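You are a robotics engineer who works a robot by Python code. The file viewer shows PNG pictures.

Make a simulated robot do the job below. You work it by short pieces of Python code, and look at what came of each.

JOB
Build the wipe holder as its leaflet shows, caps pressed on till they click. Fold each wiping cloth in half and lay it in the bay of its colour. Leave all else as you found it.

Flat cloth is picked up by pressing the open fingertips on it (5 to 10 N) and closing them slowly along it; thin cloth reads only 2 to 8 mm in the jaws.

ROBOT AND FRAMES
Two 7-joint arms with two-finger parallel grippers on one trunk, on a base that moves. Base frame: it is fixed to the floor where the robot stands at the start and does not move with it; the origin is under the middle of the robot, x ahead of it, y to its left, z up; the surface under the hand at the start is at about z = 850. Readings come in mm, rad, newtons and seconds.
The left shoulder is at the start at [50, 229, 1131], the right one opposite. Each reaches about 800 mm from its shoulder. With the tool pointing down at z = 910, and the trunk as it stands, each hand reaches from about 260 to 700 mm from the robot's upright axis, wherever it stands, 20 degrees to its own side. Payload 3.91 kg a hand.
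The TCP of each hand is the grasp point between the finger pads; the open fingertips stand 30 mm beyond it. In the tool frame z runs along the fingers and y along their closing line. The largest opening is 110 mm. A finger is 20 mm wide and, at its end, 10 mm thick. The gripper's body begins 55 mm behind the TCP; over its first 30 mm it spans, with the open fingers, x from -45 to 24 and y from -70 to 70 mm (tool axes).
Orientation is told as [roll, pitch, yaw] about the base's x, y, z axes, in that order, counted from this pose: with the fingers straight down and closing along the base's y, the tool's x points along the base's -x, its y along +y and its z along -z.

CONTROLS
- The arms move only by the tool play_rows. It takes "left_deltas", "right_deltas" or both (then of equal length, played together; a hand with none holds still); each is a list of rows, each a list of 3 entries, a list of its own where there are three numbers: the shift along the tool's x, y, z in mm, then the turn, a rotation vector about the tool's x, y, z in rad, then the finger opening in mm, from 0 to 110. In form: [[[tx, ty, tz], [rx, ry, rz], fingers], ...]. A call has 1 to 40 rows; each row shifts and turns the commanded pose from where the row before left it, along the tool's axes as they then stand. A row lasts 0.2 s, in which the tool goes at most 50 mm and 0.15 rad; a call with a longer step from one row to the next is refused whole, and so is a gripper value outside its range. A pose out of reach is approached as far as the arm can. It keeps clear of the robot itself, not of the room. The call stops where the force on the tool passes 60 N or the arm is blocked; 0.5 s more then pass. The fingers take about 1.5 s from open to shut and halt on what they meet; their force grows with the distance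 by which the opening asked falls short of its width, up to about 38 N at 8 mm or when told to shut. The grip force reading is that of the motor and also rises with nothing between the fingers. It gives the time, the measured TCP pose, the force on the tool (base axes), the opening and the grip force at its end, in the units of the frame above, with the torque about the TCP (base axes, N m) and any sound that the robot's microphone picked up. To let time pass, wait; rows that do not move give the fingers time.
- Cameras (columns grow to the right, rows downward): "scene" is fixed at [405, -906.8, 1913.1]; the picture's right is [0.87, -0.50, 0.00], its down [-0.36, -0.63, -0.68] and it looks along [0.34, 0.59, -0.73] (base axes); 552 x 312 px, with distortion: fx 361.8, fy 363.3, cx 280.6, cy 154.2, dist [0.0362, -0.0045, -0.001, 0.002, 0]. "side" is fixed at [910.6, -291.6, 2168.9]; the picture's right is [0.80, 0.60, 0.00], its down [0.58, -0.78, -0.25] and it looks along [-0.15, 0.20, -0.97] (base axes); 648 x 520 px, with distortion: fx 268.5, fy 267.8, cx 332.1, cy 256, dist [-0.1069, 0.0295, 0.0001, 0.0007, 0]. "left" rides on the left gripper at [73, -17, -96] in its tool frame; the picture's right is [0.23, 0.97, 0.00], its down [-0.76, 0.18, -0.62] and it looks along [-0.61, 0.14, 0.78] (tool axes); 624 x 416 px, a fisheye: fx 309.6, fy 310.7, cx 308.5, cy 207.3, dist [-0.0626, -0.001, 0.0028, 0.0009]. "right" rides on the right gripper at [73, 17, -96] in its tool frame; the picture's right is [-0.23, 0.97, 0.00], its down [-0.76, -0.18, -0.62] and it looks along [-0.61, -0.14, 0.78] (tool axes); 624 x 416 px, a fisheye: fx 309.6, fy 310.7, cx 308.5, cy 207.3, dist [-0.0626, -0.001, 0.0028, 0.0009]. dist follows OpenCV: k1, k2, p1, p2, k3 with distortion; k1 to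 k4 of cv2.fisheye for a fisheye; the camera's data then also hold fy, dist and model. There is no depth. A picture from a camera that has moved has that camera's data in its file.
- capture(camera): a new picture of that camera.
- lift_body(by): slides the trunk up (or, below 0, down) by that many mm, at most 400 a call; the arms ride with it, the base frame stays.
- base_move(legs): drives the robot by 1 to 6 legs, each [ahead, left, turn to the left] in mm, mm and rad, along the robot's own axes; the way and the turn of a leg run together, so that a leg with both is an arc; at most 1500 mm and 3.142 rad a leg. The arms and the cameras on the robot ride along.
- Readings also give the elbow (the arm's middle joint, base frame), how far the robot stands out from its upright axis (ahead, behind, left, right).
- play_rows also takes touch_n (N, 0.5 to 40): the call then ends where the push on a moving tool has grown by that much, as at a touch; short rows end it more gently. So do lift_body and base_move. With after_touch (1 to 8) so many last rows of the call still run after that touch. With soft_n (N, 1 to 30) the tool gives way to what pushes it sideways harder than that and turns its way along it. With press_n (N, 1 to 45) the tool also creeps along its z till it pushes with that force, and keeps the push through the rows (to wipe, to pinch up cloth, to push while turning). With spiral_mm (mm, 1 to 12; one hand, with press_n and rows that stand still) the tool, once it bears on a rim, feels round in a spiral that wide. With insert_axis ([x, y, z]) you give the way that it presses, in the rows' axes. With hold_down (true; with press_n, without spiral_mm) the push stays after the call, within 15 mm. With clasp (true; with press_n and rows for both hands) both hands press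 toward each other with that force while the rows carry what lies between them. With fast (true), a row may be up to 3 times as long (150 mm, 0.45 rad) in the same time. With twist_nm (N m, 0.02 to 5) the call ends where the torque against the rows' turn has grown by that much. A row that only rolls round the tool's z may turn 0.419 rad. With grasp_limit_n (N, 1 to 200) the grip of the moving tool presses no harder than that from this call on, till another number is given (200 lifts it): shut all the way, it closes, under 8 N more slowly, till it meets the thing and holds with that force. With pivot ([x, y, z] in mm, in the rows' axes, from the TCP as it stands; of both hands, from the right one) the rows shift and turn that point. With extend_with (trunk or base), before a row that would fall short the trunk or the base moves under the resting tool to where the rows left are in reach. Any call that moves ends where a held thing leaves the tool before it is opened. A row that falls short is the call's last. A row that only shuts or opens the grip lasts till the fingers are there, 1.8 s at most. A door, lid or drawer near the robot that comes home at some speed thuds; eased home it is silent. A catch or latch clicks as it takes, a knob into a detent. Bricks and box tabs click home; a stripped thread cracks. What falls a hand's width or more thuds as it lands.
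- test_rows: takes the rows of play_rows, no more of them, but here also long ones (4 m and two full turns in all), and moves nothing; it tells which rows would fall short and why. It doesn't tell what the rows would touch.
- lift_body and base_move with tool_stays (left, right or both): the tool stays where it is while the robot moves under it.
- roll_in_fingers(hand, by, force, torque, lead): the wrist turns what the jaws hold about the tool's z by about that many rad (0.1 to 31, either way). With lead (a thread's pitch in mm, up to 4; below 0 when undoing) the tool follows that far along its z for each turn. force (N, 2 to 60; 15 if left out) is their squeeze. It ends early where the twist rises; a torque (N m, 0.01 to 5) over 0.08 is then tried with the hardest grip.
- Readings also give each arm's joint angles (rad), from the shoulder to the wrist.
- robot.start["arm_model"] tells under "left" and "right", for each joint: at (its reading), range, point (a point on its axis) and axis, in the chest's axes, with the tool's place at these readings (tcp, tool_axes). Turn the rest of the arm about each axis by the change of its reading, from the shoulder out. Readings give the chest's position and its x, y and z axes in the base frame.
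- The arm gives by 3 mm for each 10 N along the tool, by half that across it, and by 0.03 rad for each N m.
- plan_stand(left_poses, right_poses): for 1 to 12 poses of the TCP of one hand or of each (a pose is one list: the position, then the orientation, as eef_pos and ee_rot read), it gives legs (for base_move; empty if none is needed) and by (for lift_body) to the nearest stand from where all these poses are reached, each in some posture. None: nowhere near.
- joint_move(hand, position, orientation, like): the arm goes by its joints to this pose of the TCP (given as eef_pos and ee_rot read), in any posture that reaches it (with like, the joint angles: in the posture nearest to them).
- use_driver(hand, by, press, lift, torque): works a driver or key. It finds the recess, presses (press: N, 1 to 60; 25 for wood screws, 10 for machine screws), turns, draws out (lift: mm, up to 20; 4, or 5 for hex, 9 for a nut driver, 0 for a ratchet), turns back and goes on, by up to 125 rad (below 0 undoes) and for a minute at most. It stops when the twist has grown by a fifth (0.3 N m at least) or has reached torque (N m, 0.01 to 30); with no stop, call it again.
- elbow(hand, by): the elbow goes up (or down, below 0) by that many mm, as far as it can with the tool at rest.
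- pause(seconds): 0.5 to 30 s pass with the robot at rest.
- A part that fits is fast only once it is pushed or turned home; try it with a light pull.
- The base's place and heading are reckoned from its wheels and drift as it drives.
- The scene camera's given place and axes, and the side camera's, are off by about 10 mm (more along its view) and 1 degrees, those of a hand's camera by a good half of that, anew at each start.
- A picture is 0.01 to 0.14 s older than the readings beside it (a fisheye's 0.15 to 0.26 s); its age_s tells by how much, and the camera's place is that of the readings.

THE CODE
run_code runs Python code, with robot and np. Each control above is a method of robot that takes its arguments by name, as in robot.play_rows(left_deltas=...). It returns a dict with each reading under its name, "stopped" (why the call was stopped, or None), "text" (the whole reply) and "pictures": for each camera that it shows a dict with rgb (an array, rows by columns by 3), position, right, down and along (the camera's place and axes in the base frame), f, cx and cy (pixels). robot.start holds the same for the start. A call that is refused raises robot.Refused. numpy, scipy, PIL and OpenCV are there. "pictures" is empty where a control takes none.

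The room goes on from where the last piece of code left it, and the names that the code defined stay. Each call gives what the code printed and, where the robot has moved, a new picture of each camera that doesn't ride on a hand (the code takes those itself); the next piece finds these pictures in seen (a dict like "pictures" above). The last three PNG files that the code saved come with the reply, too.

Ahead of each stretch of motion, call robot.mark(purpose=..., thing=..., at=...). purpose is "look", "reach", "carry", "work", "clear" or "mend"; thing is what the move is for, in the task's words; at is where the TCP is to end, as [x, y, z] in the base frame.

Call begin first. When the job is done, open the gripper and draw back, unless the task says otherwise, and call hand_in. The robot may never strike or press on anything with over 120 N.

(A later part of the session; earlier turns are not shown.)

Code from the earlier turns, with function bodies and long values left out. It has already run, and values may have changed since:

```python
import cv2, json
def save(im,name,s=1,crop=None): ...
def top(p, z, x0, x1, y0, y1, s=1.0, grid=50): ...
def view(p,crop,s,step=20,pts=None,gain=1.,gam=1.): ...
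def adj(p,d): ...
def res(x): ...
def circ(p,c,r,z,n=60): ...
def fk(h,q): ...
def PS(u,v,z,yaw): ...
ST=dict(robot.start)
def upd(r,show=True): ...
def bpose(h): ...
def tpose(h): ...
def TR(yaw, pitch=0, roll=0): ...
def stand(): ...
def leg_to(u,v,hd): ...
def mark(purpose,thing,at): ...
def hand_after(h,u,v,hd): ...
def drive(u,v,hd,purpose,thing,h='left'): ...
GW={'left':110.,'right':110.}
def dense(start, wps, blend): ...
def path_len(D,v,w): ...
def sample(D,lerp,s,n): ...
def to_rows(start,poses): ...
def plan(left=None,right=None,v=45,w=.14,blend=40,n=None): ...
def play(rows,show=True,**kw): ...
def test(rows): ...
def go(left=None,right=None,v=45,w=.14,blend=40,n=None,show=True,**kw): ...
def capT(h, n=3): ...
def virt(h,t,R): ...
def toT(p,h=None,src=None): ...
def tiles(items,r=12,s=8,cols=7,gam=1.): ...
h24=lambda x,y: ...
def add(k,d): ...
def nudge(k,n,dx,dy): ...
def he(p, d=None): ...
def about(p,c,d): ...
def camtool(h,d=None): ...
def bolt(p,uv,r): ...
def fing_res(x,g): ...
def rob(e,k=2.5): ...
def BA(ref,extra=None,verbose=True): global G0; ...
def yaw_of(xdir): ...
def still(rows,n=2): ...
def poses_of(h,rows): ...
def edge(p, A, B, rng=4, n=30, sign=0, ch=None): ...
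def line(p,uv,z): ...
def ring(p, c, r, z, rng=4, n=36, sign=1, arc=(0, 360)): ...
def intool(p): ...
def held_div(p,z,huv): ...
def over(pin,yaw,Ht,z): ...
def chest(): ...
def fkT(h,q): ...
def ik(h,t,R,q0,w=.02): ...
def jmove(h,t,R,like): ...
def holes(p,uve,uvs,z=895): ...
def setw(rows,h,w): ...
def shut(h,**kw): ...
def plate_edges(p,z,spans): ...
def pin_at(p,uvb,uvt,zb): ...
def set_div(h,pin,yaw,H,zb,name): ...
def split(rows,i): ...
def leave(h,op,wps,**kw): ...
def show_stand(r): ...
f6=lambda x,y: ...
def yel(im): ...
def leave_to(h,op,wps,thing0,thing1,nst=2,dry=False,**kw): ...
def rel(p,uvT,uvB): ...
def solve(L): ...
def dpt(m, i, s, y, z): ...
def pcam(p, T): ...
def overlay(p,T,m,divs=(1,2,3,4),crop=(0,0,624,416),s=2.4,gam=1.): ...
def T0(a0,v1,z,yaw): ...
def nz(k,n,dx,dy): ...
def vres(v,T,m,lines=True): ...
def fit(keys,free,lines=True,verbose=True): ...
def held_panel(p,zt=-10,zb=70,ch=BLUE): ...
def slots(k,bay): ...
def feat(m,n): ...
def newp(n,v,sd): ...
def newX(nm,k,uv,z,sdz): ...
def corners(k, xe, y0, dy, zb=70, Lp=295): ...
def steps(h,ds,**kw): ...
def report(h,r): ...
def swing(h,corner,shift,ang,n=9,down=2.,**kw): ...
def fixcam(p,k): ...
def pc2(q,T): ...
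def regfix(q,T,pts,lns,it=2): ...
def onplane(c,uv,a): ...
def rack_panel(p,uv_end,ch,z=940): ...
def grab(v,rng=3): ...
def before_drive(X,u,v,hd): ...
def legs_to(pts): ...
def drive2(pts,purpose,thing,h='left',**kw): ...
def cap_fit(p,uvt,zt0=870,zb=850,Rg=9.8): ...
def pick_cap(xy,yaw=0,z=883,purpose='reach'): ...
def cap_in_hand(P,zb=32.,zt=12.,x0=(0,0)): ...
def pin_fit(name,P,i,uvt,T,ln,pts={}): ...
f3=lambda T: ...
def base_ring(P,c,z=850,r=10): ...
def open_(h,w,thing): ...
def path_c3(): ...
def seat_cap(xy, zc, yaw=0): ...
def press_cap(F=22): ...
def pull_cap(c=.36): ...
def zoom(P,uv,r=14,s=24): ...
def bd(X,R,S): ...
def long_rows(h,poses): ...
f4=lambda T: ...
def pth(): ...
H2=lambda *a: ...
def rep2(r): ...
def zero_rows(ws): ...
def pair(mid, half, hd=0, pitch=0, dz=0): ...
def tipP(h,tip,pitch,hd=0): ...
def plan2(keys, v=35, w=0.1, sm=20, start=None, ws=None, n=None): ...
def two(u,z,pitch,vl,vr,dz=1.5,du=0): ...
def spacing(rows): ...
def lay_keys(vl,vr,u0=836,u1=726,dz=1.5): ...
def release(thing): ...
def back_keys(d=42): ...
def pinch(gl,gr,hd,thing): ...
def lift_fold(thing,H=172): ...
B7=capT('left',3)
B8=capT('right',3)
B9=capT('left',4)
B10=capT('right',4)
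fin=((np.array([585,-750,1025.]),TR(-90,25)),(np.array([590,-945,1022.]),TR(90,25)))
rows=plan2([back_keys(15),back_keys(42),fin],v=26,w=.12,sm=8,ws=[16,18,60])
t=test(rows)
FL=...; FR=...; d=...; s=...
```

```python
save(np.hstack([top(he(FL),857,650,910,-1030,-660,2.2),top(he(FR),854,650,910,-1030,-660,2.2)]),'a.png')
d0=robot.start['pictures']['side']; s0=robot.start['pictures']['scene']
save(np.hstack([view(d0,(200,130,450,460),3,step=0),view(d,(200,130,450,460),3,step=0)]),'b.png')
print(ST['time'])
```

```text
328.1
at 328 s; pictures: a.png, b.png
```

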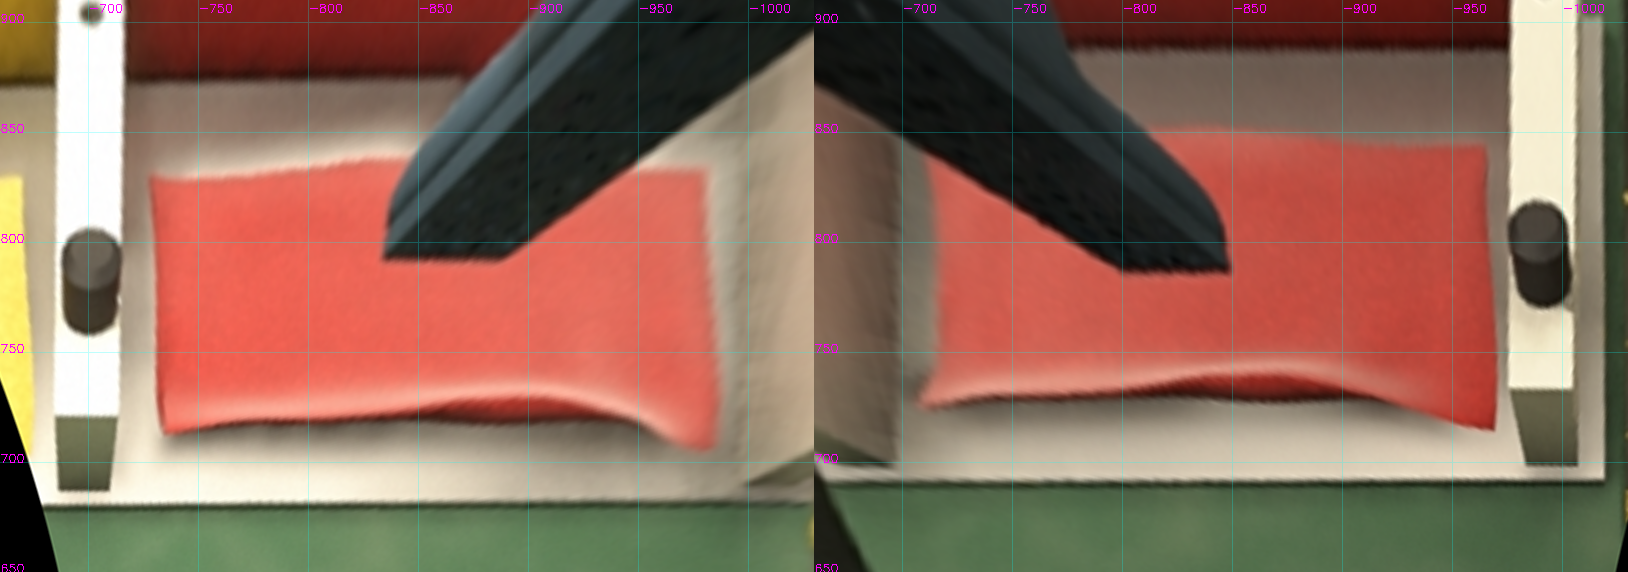

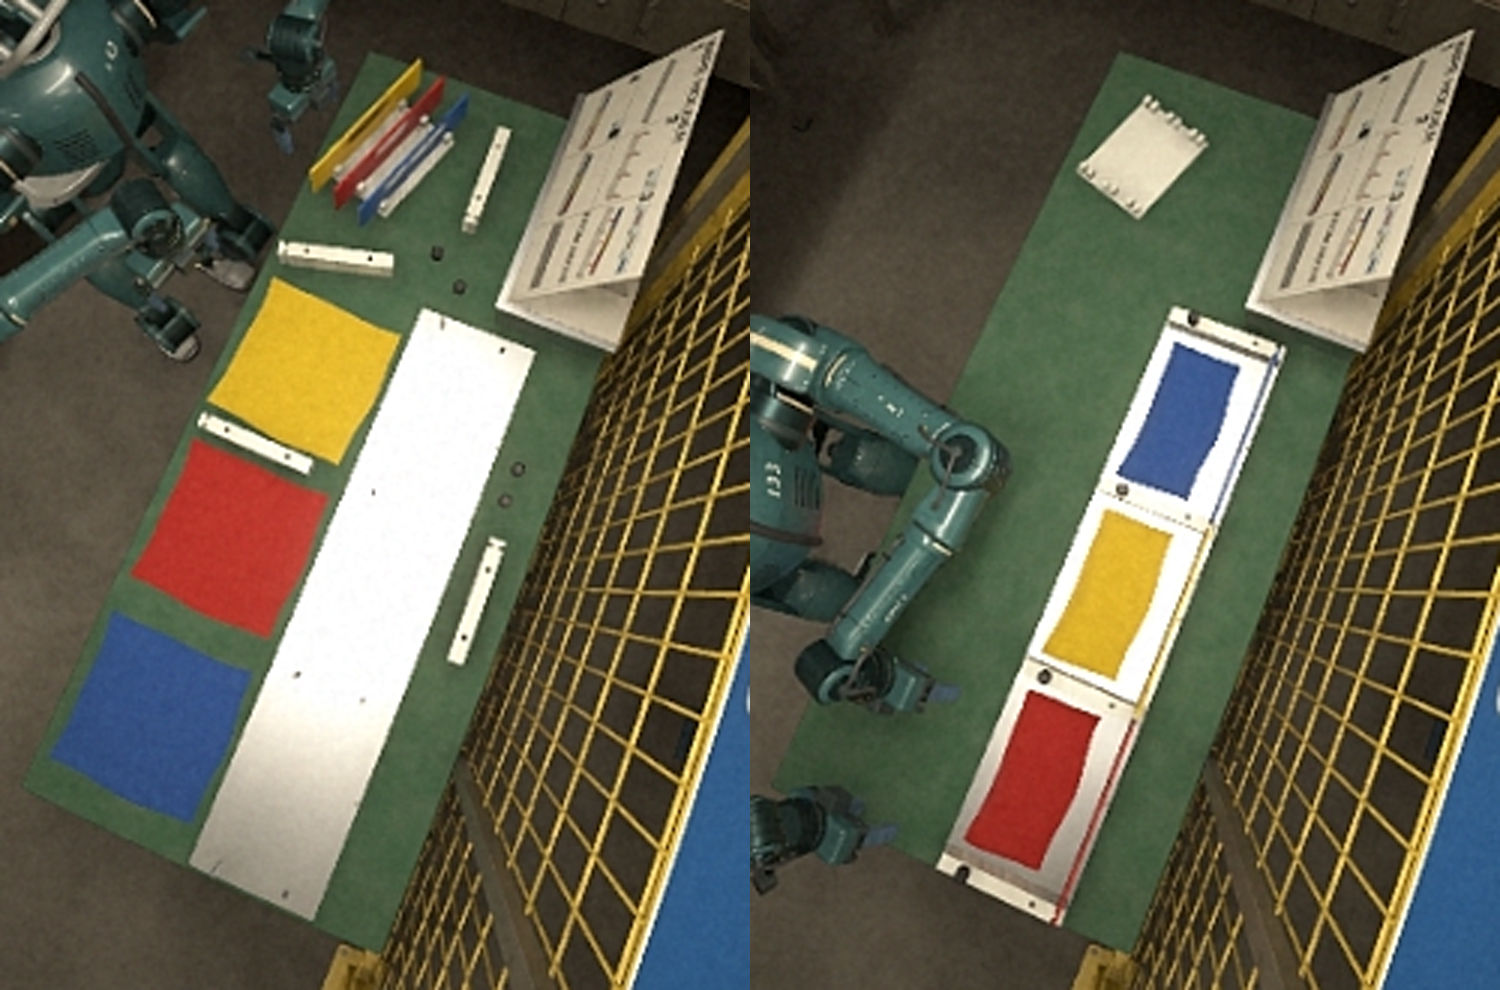

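Request:
hand_in()

```text
Handed in.
```

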